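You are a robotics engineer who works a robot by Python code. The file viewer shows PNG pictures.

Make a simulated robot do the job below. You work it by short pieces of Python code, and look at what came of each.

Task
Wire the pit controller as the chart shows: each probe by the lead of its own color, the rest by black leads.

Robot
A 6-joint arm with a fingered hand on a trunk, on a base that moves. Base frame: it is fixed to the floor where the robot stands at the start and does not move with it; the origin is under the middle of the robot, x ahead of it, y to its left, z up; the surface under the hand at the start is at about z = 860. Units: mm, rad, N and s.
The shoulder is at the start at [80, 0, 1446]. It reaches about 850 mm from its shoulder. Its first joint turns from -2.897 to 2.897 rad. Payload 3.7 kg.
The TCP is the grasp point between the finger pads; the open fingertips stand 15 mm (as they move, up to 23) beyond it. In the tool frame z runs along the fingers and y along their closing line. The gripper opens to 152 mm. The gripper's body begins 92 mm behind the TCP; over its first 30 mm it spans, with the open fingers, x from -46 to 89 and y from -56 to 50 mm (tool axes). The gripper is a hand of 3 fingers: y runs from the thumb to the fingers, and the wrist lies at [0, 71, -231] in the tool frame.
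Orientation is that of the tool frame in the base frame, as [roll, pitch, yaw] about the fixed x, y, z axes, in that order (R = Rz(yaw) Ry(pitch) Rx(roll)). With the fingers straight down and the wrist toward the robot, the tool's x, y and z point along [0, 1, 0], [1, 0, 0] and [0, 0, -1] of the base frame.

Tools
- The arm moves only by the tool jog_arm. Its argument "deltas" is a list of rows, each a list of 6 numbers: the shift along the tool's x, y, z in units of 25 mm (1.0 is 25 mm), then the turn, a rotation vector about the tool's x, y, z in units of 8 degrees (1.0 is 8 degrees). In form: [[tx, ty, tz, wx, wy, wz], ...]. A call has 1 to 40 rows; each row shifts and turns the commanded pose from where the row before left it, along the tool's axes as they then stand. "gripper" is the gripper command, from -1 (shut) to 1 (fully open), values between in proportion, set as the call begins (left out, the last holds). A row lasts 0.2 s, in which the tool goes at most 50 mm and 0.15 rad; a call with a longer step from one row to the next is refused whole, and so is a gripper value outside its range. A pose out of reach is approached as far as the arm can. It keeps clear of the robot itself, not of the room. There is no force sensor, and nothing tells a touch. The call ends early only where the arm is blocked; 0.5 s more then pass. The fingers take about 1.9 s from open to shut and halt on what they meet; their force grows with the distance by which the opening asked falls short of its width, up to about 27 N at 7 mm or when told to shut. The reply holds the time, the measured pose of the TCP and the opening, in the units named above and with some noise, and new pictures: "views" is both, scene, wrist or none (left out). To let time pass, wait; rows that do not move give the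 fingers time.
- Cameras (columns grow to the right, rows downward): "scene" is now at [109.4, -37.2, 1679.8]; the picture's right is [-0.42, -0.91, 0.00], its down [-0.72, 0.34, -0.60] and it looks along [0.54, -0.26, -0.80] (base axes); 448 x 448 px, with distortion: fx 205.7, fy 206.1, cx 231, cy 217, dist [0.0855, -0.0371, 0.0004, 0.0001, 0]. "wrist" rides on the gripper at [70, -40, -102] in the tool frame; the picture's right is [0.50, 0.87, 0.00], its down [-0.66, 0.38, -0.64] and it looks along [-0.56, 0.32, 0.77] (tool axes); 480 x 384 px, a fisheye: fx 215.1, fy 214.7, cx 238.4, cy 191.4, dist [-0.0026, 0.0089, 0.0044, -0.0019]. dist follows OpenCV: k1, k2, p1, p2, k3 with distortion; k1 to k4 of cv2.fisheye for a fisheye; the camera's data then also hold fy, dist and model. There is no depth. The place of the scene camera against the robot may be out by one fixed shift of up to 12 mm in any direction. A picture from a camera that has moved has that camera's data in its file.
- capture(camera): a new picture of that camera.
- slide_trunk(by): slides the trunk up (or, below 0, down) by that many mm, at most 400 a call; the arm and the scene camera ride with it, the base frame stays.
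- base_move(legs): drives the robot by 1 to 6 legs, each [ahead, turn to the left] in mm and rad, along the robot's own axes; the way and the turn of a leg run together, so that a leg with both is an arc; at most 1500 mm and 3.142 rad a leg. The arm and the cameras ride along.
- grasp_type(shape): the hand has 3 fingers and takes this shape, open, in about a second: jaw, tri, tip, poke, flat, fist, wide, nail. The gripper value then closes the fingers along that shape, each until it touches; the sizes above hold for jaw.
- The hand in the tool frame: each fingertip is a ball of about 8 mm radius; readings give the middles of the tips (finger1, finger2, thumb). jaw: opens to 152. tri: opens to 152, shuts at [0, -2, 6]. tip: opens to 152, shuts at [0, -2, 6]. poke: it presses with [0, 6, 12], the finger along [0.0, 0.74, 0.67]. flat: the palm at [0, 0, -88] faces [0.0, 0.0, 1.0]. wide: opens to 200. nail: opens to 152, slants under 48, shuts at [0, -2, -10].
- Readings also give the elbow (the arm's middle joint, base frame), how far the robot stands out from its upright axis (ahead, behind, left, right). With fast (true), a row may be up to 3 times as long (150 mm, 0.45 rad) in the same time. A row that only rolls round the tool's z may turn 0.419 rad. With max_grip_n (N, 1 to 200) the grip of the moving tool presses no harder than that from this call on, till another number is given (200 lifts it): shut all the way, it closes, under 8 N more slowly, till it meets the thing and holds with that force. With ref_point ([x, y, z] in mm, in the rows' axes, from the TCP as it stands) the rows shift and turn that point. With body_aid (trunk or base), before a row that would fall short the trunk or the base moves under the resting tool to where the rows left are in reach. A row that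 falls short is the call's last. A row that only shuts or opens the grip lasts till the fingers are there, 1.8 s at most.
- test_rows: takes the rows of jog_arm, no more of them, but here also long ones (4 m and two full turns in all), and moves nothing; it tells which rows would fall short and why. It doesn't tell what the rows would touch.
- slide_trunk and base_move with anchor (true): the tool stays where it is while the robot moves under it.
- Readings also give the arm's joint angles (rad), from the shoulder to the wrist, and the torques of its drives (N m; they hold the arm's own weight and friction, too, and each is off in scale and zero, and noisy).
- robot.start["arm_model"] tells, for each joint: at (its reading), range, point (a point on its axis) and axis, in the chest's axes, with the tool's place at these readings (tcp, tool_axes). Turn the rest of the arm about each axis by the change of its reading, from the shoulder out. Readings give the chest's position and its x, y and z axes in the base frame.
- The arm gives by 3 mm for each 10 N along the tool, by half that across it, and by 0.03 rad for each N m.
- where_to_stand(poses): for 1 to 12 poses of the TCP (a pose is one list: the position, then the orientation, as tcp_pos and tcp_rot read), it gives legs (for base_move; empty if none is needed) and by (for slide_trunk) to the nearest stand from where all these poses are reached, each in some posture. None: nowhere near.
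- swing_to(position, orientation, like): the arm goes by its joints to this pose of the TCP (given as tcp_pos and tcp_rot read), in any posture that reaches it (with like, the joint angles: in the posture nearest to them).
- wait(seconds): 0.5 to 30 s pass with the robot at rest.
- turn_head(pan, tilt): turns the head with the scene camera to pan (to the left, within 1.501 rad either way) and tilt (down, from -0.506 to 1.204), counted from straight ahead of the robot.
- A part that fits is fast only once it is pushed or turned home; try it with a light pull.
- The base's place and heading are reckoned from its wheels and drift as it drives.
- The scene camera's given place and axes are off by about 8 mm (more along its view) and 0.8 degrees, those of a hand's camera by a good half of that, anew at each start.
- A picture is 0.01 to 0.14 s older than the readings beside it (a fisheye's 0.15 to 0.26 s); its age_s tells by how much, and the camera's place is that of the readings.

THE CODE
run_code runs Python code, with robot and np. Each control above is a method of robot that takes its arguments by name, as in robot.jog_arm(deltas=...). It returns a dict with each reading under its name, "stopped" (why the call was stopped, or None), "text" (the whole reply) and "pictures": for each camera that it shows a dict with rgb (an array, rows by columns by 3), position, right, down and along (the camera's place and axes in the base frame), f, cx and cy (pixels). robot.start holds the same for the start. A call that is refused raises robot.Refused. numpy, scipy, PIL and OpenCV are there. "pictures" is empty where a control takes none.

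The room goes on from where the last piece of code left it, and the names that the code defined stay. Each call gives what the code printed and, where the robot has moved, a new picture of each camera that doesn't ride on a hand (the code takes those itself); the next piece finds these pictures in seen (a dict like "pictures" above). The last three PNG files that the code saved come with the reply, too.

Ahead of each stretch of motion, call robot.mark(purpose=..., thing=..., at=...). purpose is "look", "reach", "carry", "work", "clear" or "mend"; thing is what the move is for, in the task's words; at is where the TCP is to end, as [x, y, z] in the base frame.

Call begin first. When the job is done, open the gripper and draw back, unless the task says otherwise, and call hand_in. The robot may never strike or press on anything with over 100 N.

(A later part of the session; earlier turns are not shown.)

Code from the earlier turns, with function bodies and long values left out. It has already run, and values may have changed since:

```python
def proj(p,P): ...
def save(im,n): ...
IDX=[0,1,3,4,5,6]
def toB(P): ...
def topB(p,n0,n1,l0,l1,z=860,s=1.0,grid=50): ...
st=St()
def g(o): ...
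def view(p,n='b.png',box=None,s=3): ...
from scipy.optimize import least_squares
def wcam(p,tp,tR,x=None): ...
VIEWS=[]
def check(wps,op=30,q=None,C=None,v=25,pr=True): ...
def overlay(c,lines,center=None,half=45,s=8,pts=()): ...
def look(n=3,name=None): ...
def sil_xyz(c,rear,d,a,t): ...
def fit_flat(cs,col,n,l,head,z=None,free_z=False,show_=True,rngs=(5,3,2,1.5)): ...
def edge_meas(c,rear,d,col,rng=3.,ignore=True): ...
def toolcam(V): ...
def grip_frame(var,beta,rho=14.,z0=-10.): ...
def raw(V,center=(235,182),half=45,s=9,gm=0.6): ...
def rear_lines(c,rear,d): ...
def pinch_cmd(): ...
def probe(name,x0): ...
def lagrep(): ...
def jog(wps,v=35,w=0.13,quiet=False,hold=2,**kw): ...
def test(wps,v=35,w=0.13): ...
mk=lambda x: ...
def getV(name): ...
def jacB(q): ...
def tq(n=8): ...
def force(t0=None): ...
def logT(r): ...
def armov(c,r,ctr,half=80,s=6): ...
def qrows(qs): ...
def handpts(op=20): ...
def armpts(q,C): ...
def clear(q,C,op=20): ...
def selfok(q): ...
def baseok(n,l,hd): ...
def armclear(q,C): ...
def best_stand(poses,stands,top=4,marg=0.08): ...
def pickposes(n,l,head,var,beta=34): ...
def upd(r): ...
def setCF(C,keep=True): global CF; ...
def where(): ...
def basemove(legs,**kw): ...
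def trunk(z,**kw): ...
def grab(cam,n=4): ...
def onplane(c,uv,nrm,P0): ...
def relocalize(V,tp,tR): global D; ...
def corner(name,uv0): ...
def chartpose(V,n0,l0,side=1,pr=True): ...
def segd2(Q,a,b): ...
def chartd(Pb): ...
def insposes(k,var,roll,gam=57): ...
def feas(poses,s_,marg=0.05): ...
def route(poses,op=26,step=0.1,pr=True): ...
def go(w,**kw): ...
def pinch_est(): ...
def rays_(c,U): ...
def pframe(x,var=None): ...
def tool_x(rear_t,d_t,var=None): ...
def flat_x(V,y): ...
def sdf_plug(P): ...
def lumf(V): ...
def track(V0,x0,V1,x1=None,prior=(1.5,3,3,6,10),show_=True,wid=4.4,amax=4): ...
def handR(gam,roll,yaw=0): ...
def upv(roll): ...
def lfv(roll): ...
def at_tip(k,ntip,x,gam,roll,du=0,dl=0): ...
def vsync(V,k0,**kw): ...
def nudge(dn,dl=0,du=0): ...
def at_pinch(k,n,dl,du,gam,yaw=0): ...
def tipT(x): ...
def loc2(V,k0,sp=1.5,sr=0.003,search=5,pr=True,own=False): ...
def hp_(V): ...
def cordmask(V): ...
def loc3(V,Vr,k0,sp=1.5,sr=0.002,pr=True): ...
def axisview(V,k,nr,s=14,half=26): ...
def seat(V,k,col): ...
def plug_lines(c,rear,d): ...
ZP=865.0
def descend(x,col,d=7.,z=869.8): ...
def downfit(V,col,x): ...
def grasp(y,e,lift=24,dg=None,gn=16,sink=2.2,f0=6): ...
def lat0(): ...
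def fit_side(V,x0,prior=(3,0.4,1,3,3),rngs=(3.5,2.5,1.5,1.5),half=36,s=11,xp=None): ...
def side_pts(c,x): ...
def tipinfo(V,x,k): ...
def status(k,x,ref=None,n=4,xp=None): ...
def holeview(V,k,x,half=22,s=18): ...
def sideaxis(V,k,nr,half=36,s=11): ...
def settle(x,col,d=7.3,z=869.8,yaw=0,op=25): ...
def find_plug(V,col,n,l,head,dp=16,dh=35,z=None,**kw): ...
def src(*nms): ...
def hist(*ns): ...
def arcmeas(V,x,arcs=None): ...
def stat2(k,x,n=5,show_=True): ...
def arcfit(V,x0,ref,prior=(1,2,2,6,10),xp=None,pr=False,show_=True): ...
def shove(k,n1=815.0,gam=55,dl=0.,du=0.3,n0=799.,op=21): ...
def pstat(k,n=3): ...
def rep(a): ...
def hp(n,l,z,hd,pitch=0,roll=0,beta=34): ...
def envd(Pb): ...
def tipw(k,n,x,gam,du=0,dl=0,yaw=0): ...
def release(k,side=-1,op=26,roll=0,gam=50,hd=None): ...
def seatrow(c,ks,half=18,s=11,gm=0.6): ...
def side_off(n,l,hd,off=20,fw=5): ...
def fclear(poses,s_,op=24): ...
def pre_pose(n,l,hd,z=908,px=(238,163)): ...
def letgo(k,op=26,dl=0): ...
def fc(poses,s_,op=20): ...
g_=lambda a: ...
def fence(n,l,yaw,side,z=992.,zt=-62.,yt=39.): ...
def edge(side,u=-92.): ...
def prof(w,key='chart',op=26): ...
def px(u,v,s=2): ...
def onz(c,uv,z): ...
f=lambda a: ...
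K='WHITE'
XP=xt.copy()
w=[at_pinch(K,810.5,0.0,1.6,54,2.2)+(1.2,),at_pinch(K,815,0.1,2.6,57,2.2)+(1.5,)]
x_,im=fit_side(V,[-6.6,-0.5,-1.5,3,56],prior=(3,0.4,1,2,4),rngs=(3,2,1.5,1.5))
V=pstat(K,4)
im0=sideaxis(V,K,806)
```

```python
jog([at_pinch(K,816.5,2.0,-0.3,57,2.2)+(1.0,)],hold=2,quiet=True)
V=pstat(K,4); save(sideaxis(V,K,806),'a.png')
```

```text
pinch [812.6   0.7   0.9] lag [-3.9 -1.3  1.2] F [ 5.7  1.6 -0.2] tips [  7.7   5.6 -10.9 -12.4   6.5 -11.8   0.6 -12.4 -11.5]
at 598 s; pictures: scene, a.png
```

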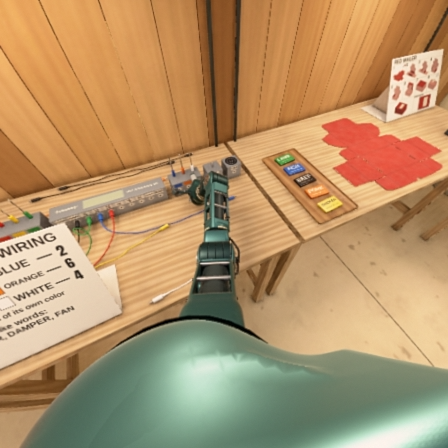

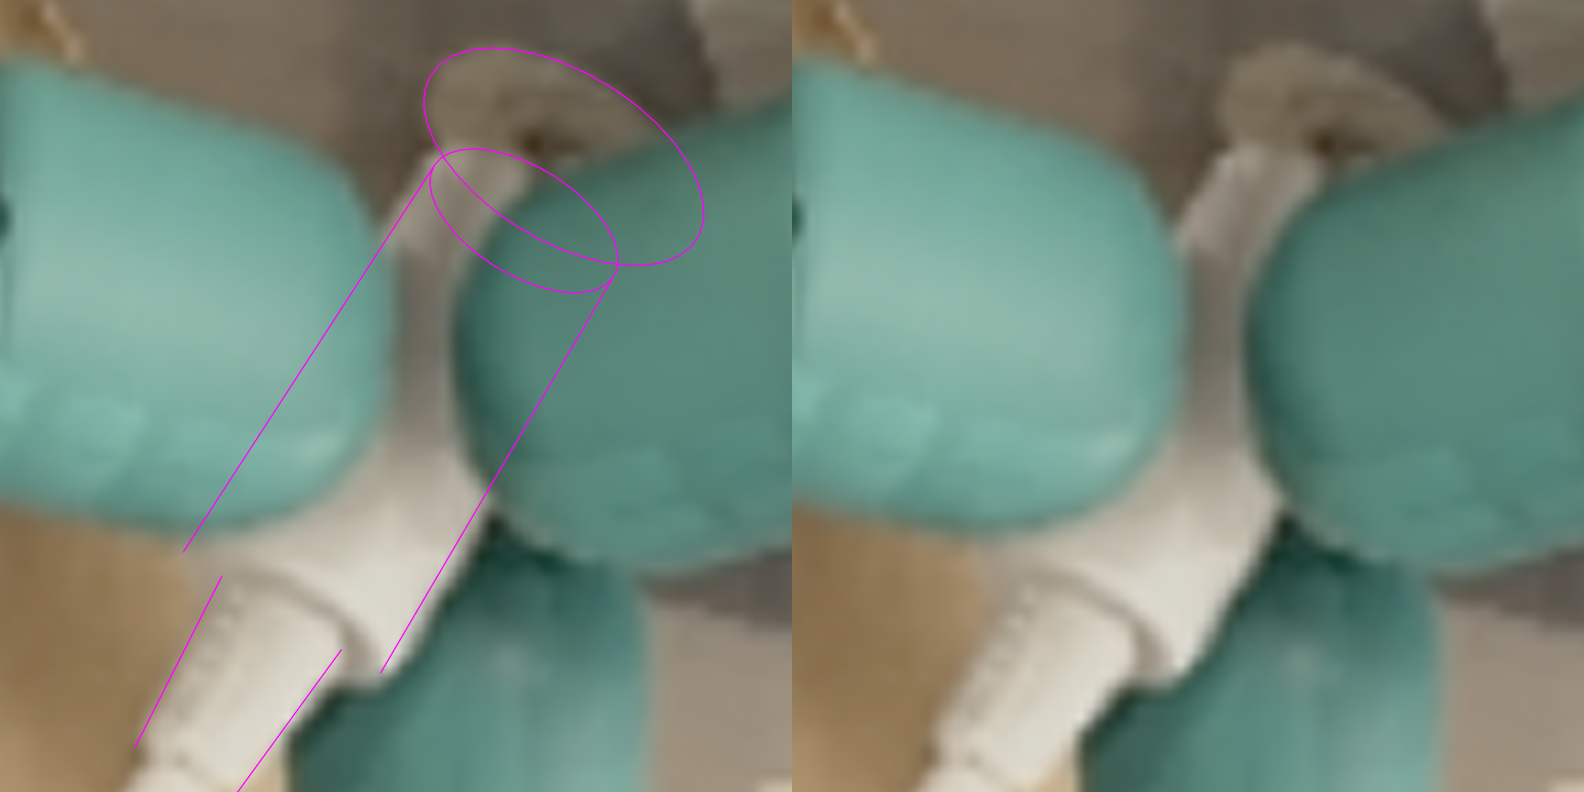

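```python
jog([at_pinch(K,826,2.0,0.4,59,2.2)+(2.2,)],hold=2,quiet=True,max_grip_n=24)
V=pstat(K,6); save(sideaxis(V,K,811),'a.png')
```

```text
pinch [819.5   1.    1.1] lag [-6.5 -1.   0.8] F [12.1  1.  -0.8] tips [  1.4   0.8 -19.  -13.1   7.3 -10.    0.  -13.7 -10.3]
at 600 s; pictures: scene, a.png
```

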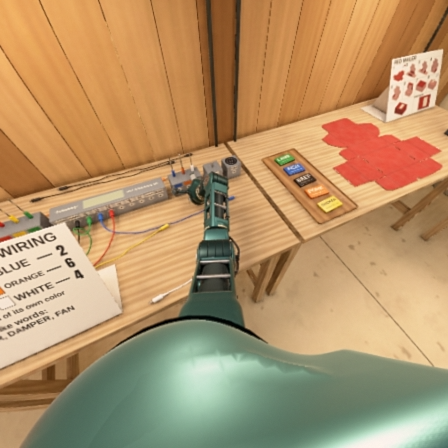

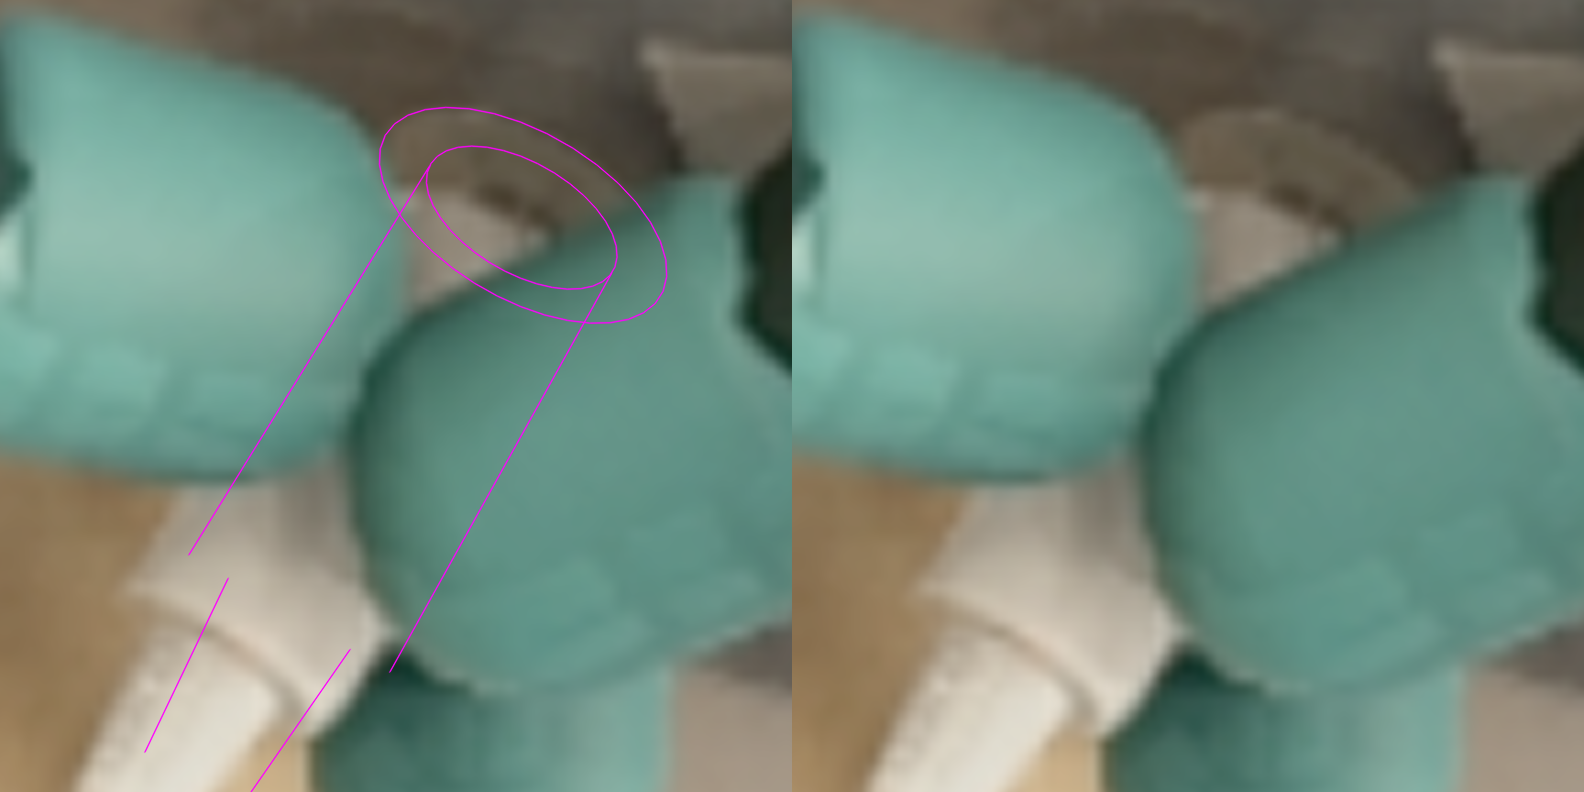

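```python
Vs,pin=shove(K,dl=0.6,du=1.0,n0=799.5); save(sideaxis(Vs,K,806.5,half=42,s=9),'a.png'); print(st.tips)
```

```text
ik err 0.0001 margins [2.46 1.4  0.87 2.3  0.55 2.72] maxstep 0.13 qend [ 0.4   0.7   0.    1.04  0.53 -1.45  0.28] {'table': 11, 'wall': 260, 'boxes': -4, 'probes': 34, 'chart': 256, 'plugs': 238}
open: pinch [798.6   0.6   2. ]
[[ 16.1   9.5  -8.6]
 [-15.7   9.6  -9.6]
 [ -0.6 -19.2 -10.2]]
at 603 s; pictures: scene, a.png
```

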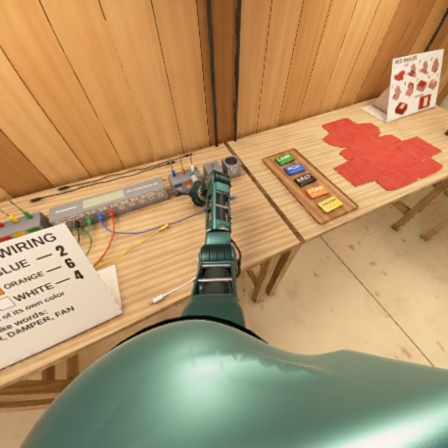

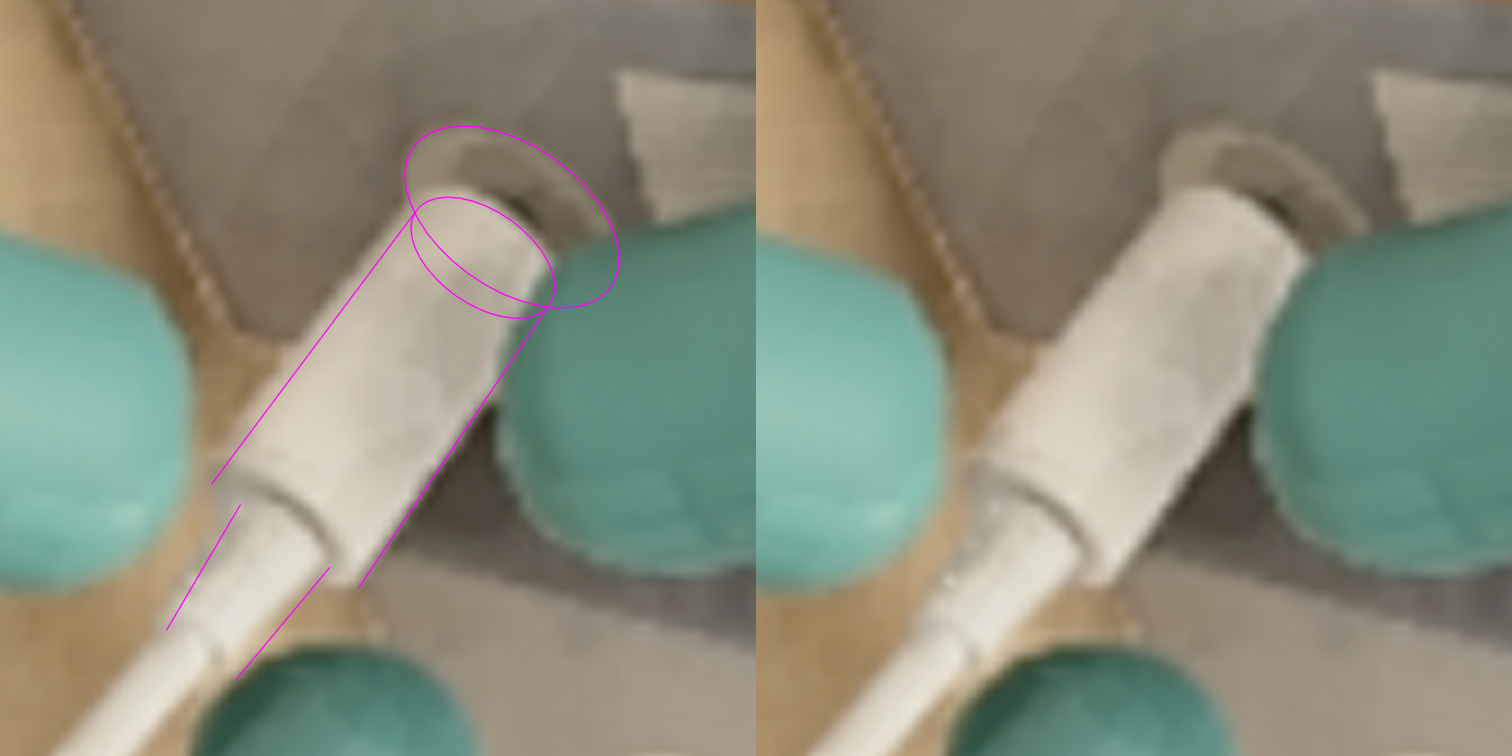

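```python
jog([(nudge(1.0,-0.3,-1.8),st.cR),(nudge(1.2,-0.3,-1.8),st.cR)],hold=2,gripper=g(3.5),max_grip_n=26,quiet=True)
V=pstat(K,4); save(sideaxis(V,K,807.5,half=42,s=9),'a.png')
```

```text
pinch [800.3  -0.    0. ] lag [-0.4 -0.3  0.8] F [ 2.5 -0.7 -1.8] tips [  9.5   5.9 -10.6 -11.3   7.2  -9.8  -0.6 -13.2  -9.8]
at 604 s; pictures: scene, a.png
```

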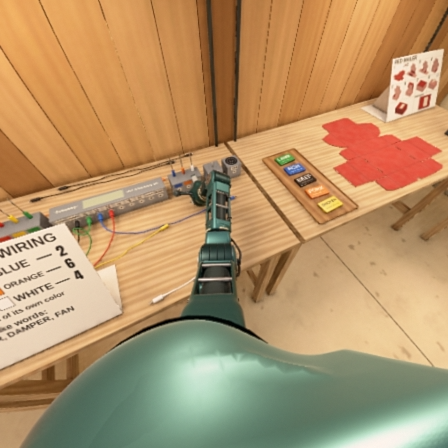

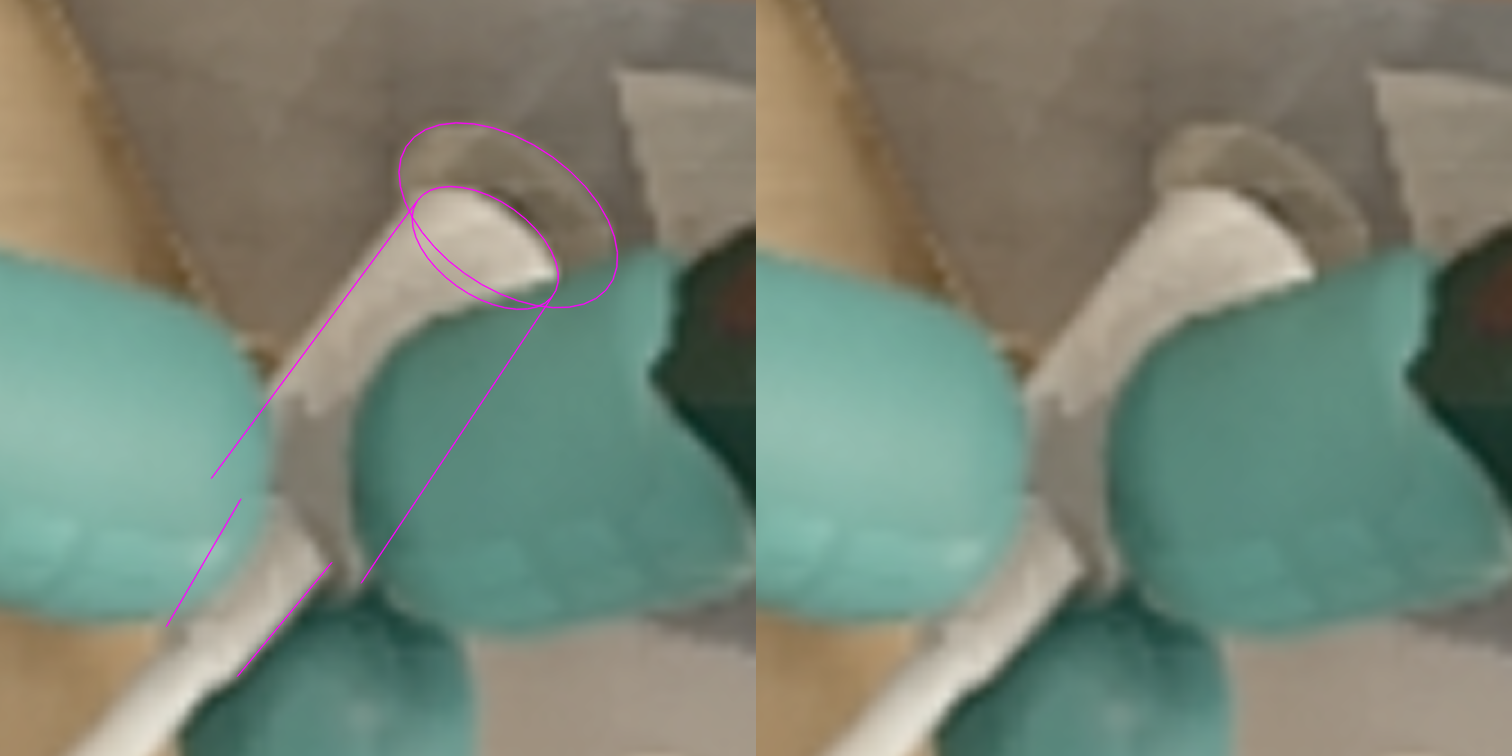

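```python
jog([(nudge(15.0,0.3,0.6),st.cR,3.2)],hold=2,quiet=True)
V=pstat(K,6); save(sideaxis(V,K,811,half=42,s=9),'a.png')
```

```text
pinch [808.5   0.5  -0.3] lag [-7.2 -0.1 -0.1] F [13.8 -1.  -2.7] tips [  7.9   4.5 -14.1 -11.5   7.1  -9.9  -0.5 -13.7 -11.3]
at 606 s; pictures: scene, a.png
```

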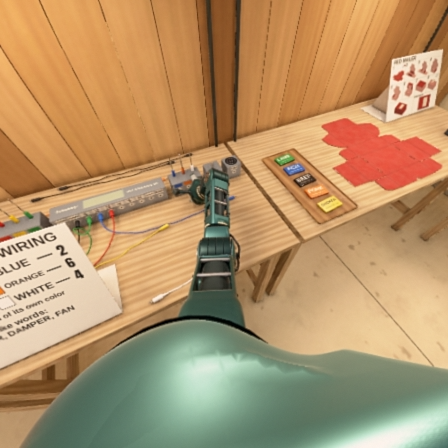

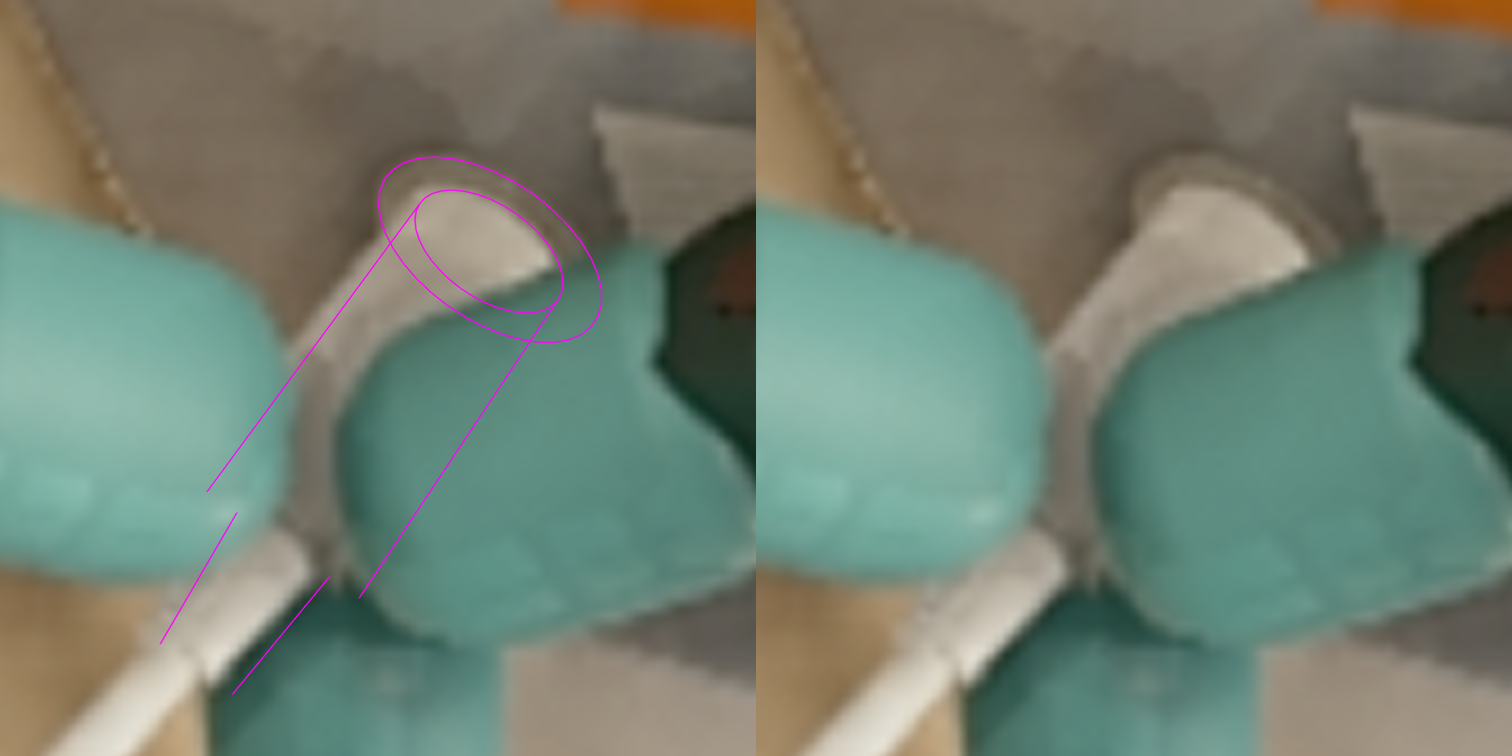

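```python
c=letgo(K); save(seatrow(c,[K],half=24,s=11,gm=0.8),'z.png'); view(c,'w.png',s=2)
VAR='f2'; TIPL=41.5; ROLL=0
pp=pre_pose(459,-300,94)
for mid in([hp(680,-480,1000,20,10),hp(540,-340,970,75,3),pp],[hp(680,-480,1000,20,10),pp]):
    try:
        w,cl=route(mid,op=26); print([tuple(toB(p+R@grip_frame(VAR,0)[0]).round().astype(int).tolist()) for p,R,_ in w[::3]])
    except Exception as ex: print('ERR',ex)
```

```text
ik err 0.0001 margins [2.46 1.43 0.94 2.33 0.41 2.63] maxstep 0.14 qend [ 0.4   0.65  0.    1.26  0.53 -1.6   0.37] {'table': 12, 'wall': 267, 'boxes': 3, 'probes': 41, 'chart': 255, 'plugs': 242}
test(6 rows): every row is in reach
rows 33 qend [ 0.07 -0.05  0.    2.4   0.25 -1.76 -2.47] {'table': 36, 'wall': 291, 'boxes': 40, 'probes': 65, 'chart': 71, 'plugs': 36} selfok True
[(792, -538, 949), (791, -523, 969), (783, -506, 985), (769, -491, 994), (748, -481, 999), (722, -476, 1000), (691, -478, 1000), (655, -442, 990), (609, -392, 979), (558, -351, 972), (501, -317, 936)]
rows 32 qend [ 0.07 -0.05  0.    2.4   0.25 -1.76 -2.47] {'table': 36, 'wall': 291, 'boxes': 40, 'probes': 65, 'chart': 70, 'plugs': 36} selfok True
[(792, -538, 949), (791, -523, 969), (783, -506, 985), (769, -491, 994), (748, -481, 999), (722, -476, 1000), (691, -478, 1000), (651, -439, 975), (599, -385, 945), (540, -340, 924), (479, -306, 911)]
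at 609 s; pictures: scene, z.png, w.png
```

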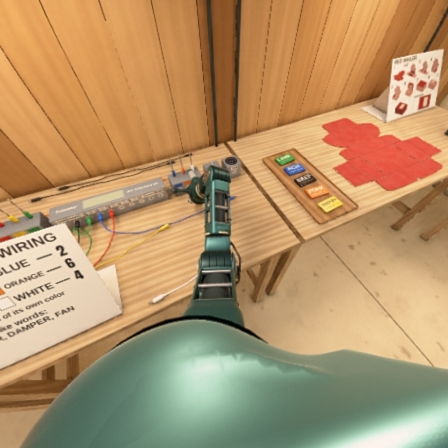

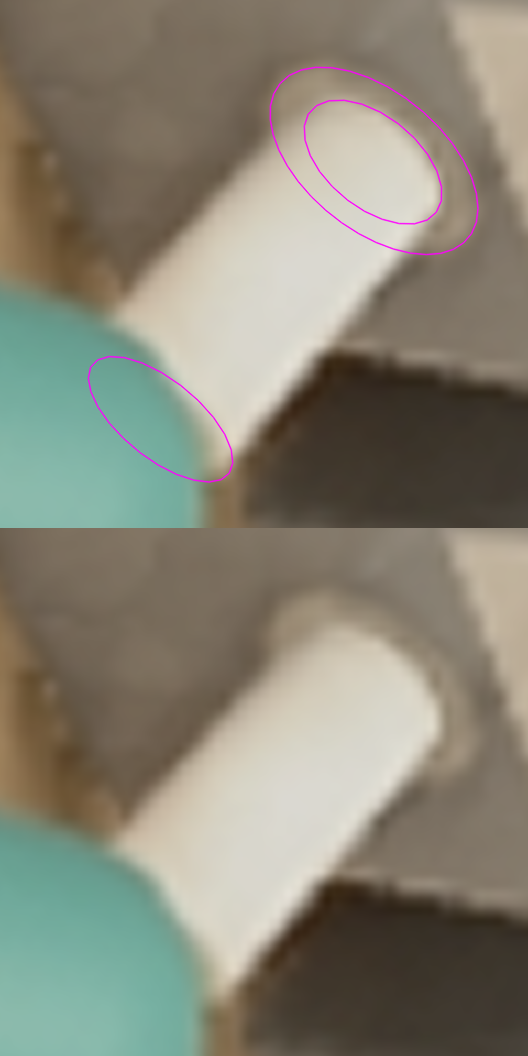

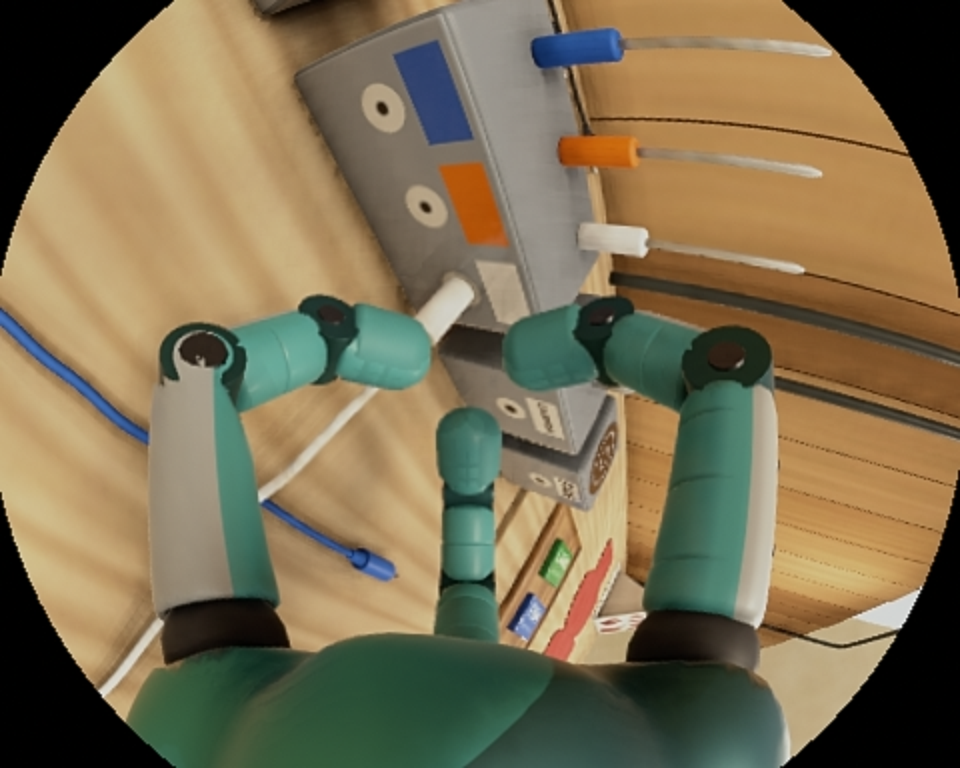

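```python
w,cl=route([hp(680,-470,1000,25,10),hp(540,-340,965,75,3),pp],op=26)
robot.mark(purpose='reach',thing='left plug of the white lead',at=list(map(float,pp[0])))
if min(cl.values())>8 and go(w,hold=3):
    V=look(5,'wL'); view(V,'w.png',s=2); x=find_plug(V,'white',459,-300,94,dp=18,dh=20,z=ZP); save(topB(V,400,560,-380,-200,z=863,s=5,grid=20),'t.png')
```

```text
rows 32 qend [ 0.07 -0.05  0.    2.4   0.25 -1.76 -2.47] {'table': 36, 'wall': 291, 'boxes': 41, 'probes': 65, 'chart': 71, 'plugs': 36} selfok True
test(32 rows): every row is in reach
t 616.2 pinch [ 457.6 -298.1  904.4] fk-cmd [-1.2 -1.1 -3.7] [-0.32 -0.28  0.34] open 25.3 rho [20.8 20.9 20.8] z [ -9.8 -10.7 -10.3] tipz [902.  920.5 903.2] 
   q [0.077, -0.065, 0.0, 2.391, 0.255, -1.747, -2.484] tq [0.43, 5.6, -0.43, 3.85, 0.38, 0.6, 0.08]
coarse [   0.89  459.   -298.5    94.  ]
plug white rear n,l,head,z [ 458.4 -299.6   93.6  865. ] sd [0.13 0.29 0.41 0.01] med 0.22 [34]
at 616 s; pictures: scene, w.png, fit.png, t.png
```

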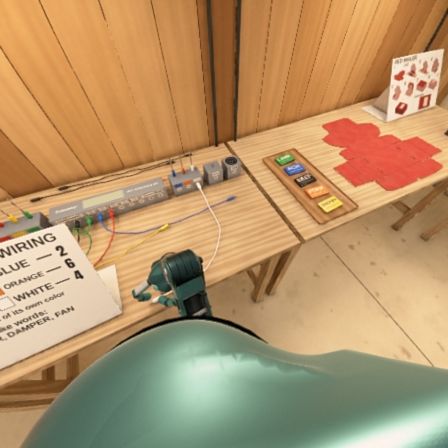

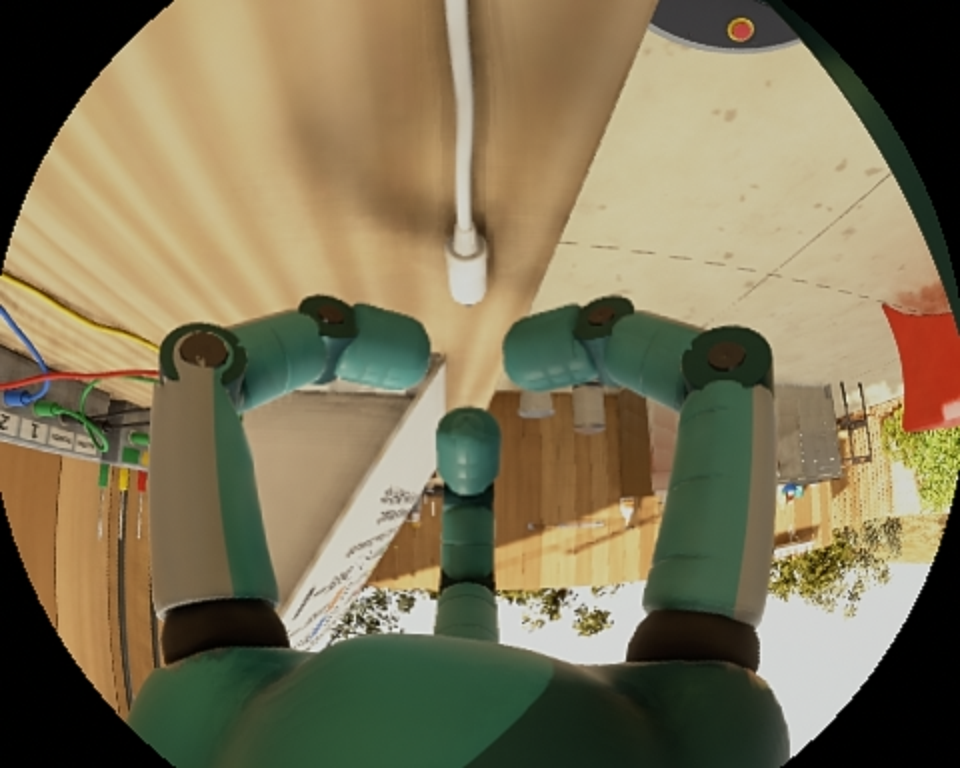

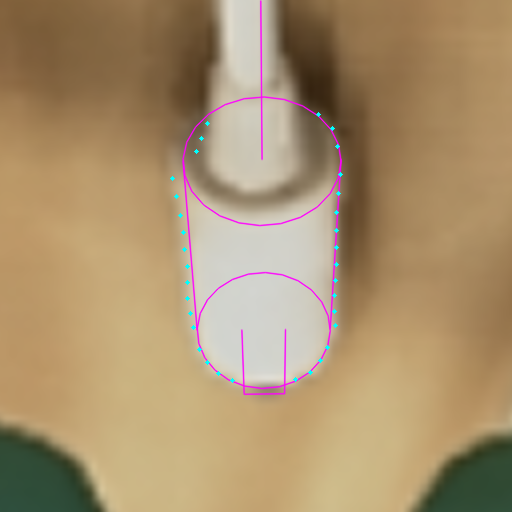

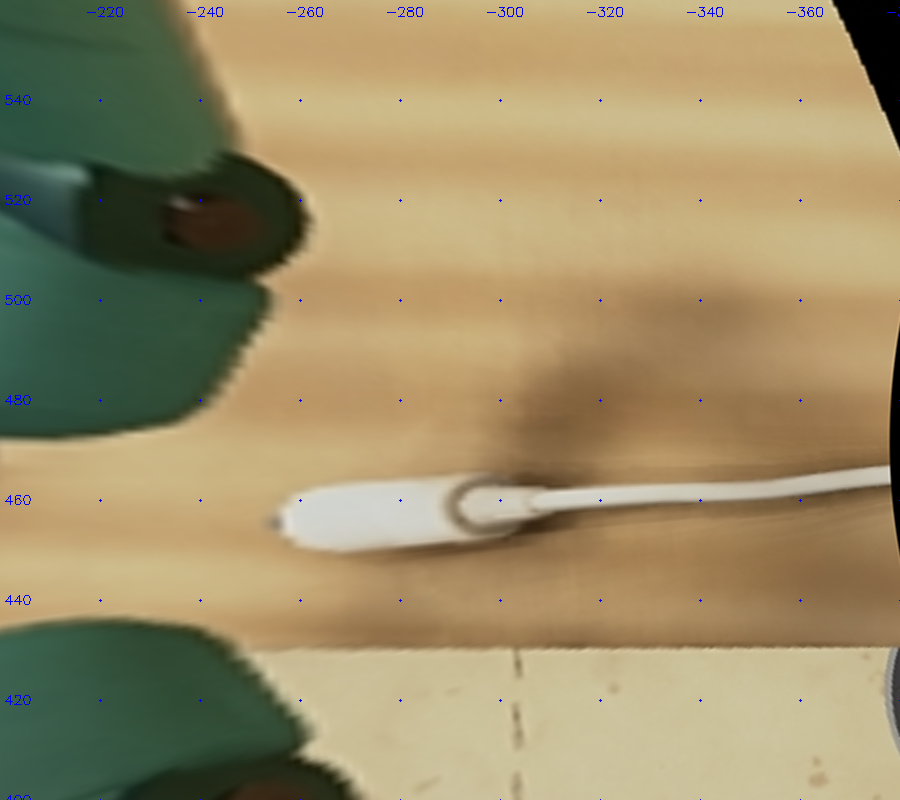

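```python
Vd,y,e=descend(x,'white',d=7.3); view(Vd,'w.png',s=2); print(force(np.array(VIEWS[-2].get('tq',st.r['joint torques']))[IDX]))
```

```text
ik err 0.0000 margins [2.81 1.02 0.23 2.63 0.35 0.51] maxstep 0.06 qend [ 0.05 -0.13  0.    2.3   0.23 -1.59 -2.49] {'table': -2, 'wall': 581, 'boxes': 313, 'probes': 383, 'chart': 57, 'plugs': 293}
t 617.9 pinch [ 459.4 -291.1  871.5] fk-cmd [1.6 1.2 1.7] [ 0.03 -0.28 -0.38] open 25.3 rho [20.8 20.9 20.8] z [ -9.8 -10.7 -10.3] tipz [869.  887.7 870.3] 
   q [0.047, -0.126, 0.0, 2.304, 0.229, -1.593, -2.478] tq [-0.04, 4.04, -0.48, 4.11, 0.05, 0.39, -0.03]
plug white rear n,l,head,z [ 458.4 -298.1   92.9  864.9] sd [0.17 0.44 0.58 0.01] med 0.33 [37]
pinch ahead of rear 6.9, left -1.4
[0. 0. 0.]
at 618 s; pictures: scene, fit.png, w.png
```

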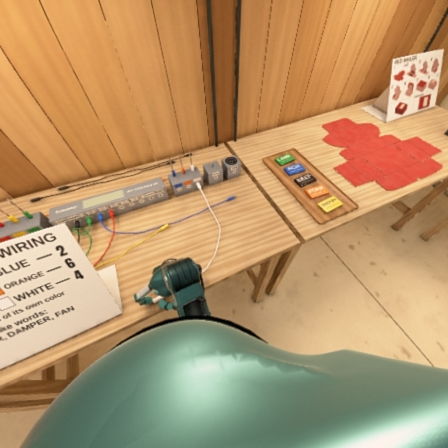

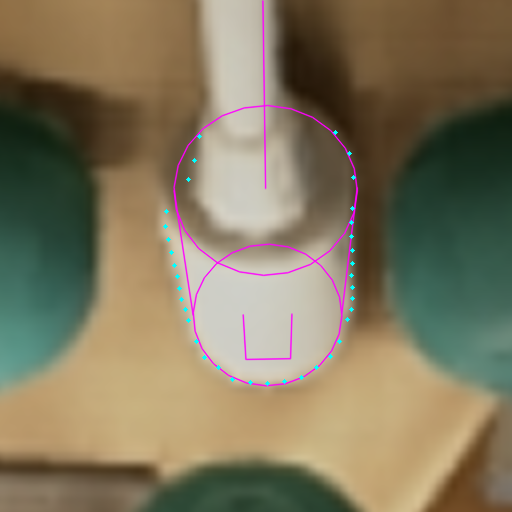

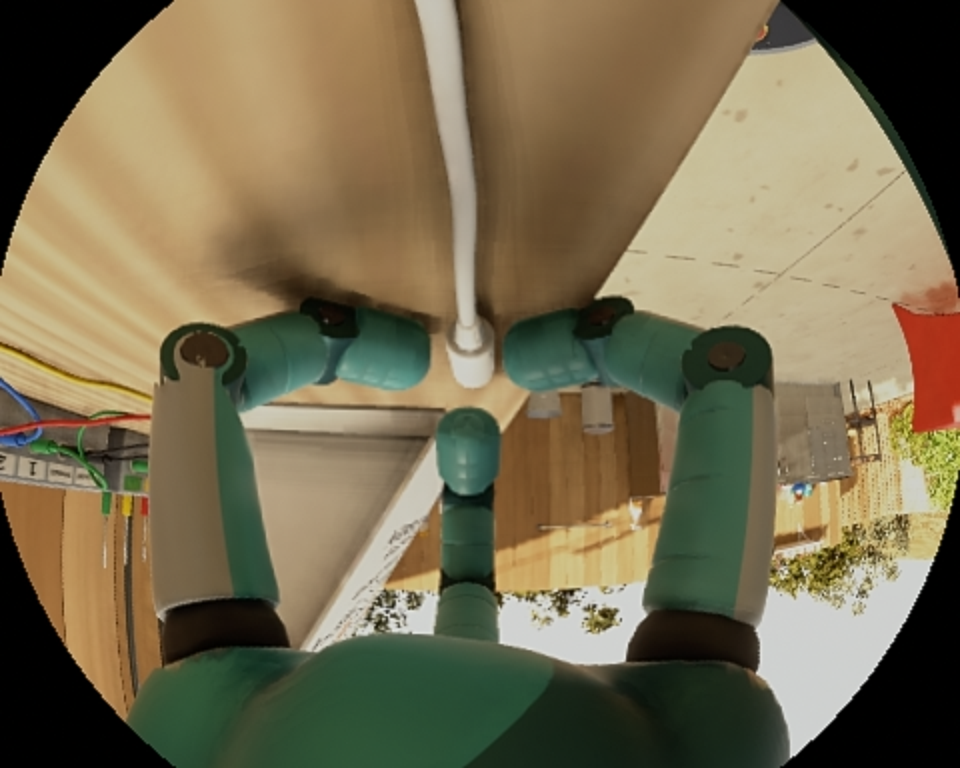

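```python
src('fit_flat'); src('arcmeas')
y=fit_flat(Vd,'white',459.1,-298.3,93.8,z=y[3],rngs=(1.2,1.0))
pe=toB(Vd['tp']+Vd['tR']@grip_frame(VAR,0)[0]); dd=pe[:2]-y[:2]; h=np.radians(y[2]); e=np.array([dd@[np.cos(h),np.sin(h)],dd@[-np.sin(h),np.cos(h)]]); print(e)
REF=(Vd,flat_x(Vd,y)); print(REF[1])
x_,im=arcfit(Vd,REF[1],REF); save(im,'a.png')
```

```text
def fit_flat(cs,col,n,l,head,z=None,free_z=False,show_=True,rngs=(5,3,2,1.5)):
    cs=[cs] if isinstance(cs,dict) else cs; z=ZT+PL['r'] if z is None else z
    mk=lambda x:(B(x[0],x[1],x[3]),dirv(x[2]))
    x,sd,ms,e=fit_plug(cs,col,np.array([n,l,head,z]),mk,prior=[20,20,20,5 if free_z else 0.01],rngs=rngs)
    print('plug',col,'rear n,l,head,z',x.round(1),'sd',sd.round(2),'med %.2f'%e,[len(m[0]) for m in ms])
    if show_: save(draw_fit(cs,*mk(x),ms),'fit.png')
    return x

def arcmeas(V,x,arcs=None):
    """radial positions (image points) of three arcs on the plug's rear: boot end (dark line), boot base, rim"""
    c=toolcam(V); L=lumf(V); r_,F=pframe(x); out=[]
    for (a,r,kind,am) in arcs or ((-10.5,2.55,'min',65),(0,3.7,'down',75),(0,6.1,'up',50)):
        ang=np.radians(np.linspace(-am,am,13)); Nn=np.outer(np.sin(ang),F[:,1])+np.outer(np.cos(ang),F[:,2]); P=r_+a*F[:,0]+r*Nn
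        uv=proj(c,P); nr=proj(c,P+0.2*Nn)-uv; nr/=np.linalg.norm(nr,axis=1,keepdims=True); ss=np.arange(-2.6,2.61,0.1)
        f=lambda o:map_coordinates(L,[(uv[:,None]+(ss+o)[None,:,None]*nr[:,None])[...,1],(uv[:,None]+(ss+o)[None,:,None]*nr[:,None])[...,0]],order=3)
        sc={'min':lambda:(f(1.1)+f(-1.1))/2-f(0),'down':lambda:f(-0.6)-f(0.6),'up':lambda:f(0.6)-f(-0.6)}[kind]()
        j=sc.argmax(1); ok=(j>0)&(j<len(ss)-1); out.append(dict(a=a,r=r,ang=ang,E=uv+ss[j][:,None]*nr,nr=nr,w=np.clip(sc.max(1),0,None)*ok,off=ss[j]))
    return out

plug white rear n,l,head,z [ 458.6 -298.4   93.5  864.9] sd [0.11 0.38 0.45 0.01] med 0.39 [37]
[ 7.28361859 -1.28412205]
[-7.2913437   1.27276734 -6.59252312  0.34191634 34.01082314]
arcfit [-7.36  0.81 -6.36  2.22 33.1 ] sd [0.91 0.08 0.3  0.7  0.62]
at 618 s; pictures: fit.png, a.png
```

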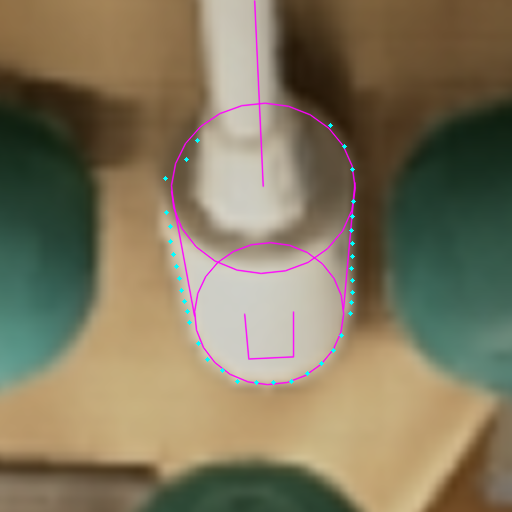

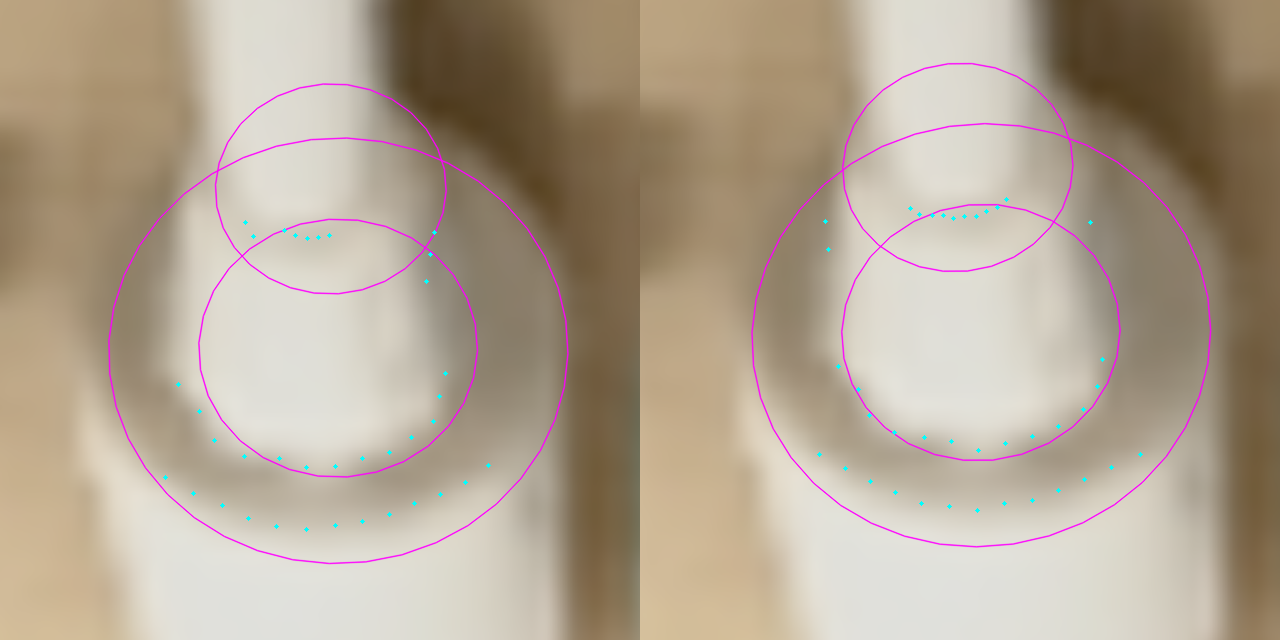

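```python
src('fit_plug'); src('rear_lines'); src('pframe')
# how did the earlier references compare?
for nm in ['down']:
    print([ (i,round(float(toB(p['tp'])[1]))) for i,p in enumerate(VIEWS) if p.get('name')==nm][-8:])
```

```text
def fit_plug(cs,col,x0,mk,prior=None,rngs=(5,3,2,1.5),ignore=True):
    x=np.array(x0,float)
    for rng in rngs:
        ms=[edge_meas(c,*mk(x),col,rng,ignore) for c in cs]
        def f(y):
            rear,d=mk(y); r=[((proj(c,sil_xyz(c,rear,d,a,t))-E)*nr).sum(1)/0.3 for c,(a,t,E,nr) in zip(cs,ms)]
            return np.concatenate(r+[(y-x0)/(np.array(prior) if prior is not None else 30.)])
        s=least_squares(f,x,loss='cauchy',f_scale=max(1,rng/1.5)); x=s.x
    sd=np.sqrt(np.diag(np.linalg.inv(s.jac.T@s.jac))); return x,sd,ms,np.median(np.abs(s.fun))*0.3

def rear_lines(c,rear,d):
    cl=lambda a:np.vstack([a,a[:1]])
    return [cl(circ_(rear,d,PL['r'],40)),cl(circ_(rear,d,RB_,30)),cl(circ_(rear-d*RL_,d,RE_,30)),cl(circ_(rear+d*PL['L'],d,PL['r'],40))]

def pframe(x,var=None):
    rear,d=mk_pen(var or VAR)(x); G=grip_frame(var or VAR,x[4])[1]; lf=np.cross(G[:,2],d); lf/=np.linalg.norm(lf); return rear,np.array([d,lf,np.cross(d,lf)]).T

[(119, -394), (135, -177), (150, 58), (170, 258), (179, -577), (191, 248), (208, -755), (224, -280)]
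at 618 s; pictures: none, as the robot has not moved
```

```python
pr_=VIEWS[191]; Vr=wcam(pr_,pr_['tp'],pr_['tR'])
save(np.hstack([raw(Vr,center=(235,176),half=26,s=14,gm=0.7),raw(Vd,center=(235,176),half=26,s=14,gm=1.3)]),'a.png')
c=toolcam(Vd)
def meas_all(x):
    r_,F=pframe(x); a,t,E,nr=edge_meas(c,r_,F[:,0],'white',1.5,True); k=a>4
    return (a[k],t[k],E[k],nr[k]),arcmeas(Vd,x)
x_=np.array([-8.3,0.8,-7.0,1.2,34.])
for it in range(3):
    (a,t,E,nr),ms=meas_all(x_)
    def f_(z):
        xx=np.r_[z[:4],34.]; r_,F=pframe(xx); o=[(((proj(c,sil_xyz(c,r_,F[:,0],a,t))-E)*nr).sum(1)+z[4])/0.3]
        for m,wt in zip(ms,(0.6,1,1)):
            P=r_+m['a']*F[:,0]+m['r']*(np.outer(np.sin(m['ang']),F[:,1])+np.outer(np.cos(m['ang']),F[:,2])); o.append(((m['E']-proj(c,P))*m['nr']).sum(1)/0.3*wt*(m['w']>0))
        return np.r_[np.concatenate(o),z[4]/0.3]
    s_=least_squares(f_,np.r_[x_[:4],0],loss='cauchy'); x_=np.r_[s_.x[:4],34.]; print(s_.x.round(2),[np.median(m['off']).round(2) for m in ms])
r_,F=pframe(x_); save(overlay(c,rear_lines(c,r_,F[:,0]),center=(235,176),half=26,s=14),'b.png')
```

```text
[-11.69   0.7   -5.97   1.57   0.71] [np.float64(-0.6), np.float64(0.9), np.float64(-0.3)]
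[-11.96   0.66  -5.86   1.73   0.67] [np.float64(0.1), np.float64(1.0), np.float64(-0.1)]
[-11.76   0.64  -5.94   1.78   0.7 ] [np.float64(0.0), np.float64(1.0), np.float64(-0.2)]
at 618 s; pictures: a.png, b.png
```

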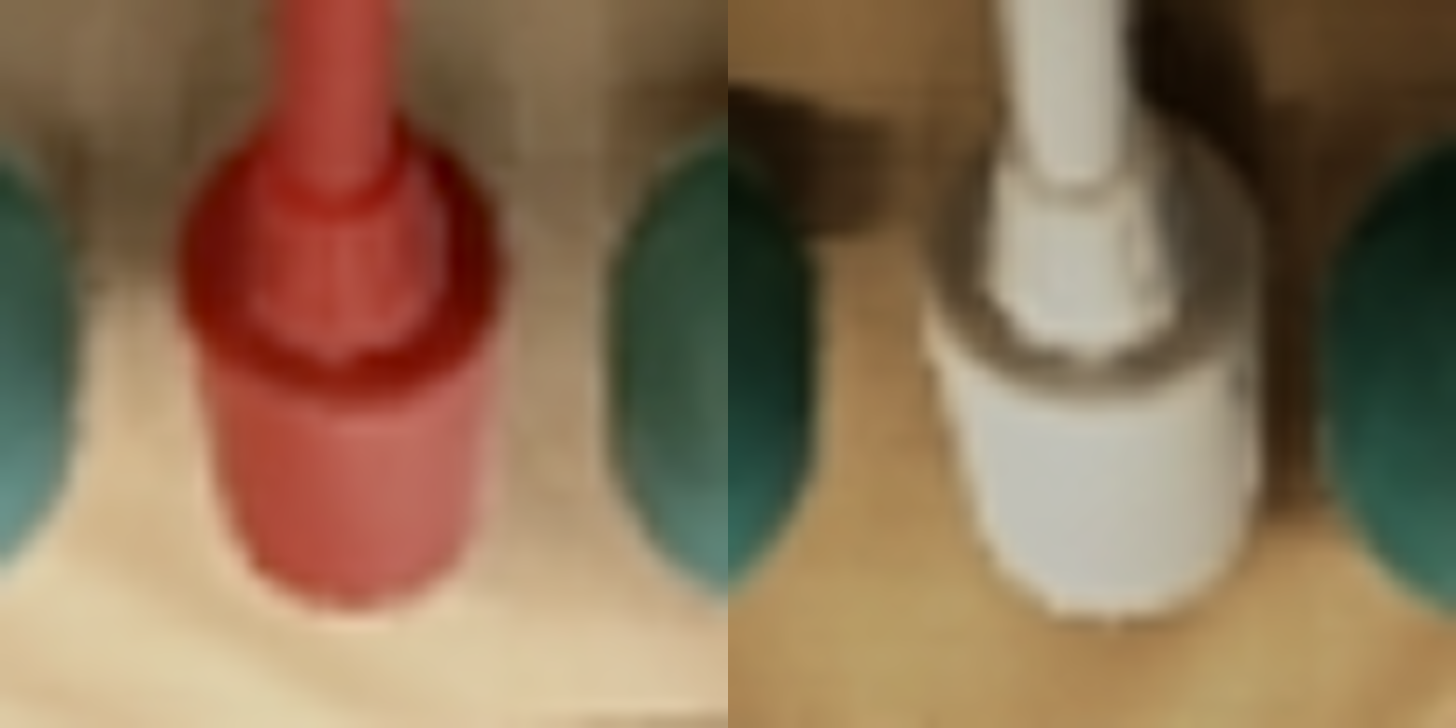

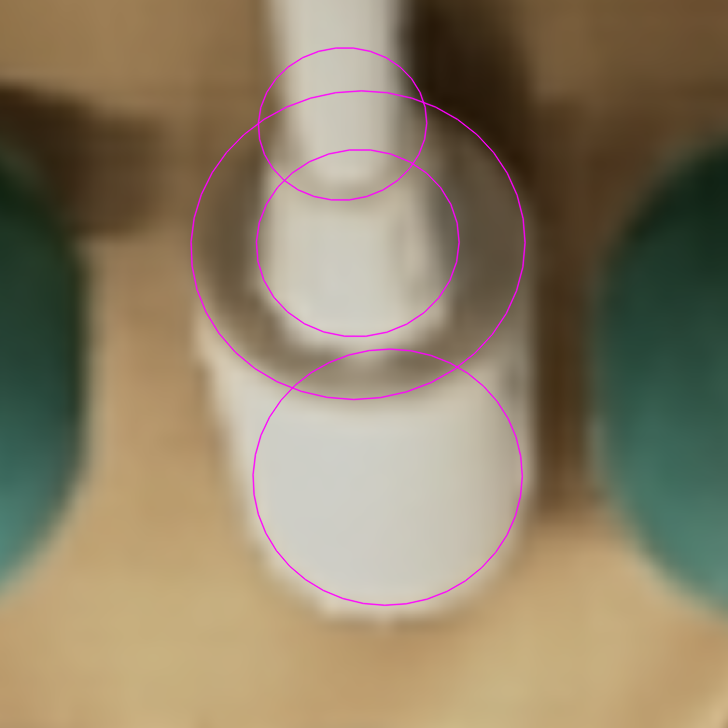

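```python
_arcmeas=arcmeas
ARCS=((-10.5,1.9,'min',60),(0,3.7,'down',75),(0,5.8,'up',50))
def arcmeas(V,x,arcs=None): return _arcmeas(V,x,arcs or ARCS)
REF=(Vd,np.array([-8.0,0.66,-6.55,1.7,34.]))
print([m['off'].round(1) for m in arcmeas(*REF)])
y[2]=94.3
V=grasp(y,np.array([8.0,-0.7]),dg=7.3,sink=2.6)
xt,im=arcfit(V,[-7.2,0,-5.2,0,35],REF); save(im,'fit2.png'); print(lat0(),st.tips)
```

```text
[array([-0.3, -0.4, -0.4, -0.3, -0.5, -0.6, -0.6, -0.5, -0.5, -0.4, -0.4, -0.4, -0.3]), array([ 0.4,  0.1,  0.1,  0.3,  0. , -0.4,  0. ,  0. ,  0. ,  0.3,  0.4,  0.1, -0.2]), array([-0.4, -0.7, -0.8, -1. , -0.8, -0.8, -0.8, -0.9, -0.8, -0.8, -0.6, -0.4,  0.1])]
closed 11.3 [ 12.5   7.6 -10.   -7.5   4.9 -11.8   0.2 -14.1  -9.7] [ 457.5 -292.4  869.8]
lifted 11.0
t 621.7 pinch [ 458.7 -292.3  894.7] fk-cmd [1.4 0.7 1. ] [ 0.06 -0.03 -0.4 ] open 10.8 rho [14.9  7.3 14. ] z [ -9.2 -13.  -11.3] tipz [893.6 905.3 895.8] 
   q [0.054, -0.087, 0.0, 2.368, 0.234, -1.698, -2.457] tq [-0.42, 5.14, -0.26, 4.24, 0.29, 0.7, 0.01]
arcfit [-7.15  0.32 -1.8  -1.39 32.61] sd [0.92 0.06 0.34 1.26 1.76]
0.2689110867544639 [[ 13.1   7.   -9.2]
 [ -6.5   3.4 -13. ]
 [  0.1 -14.  -11.3]]
at 622 s; pictures: scene, fit2.png
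```

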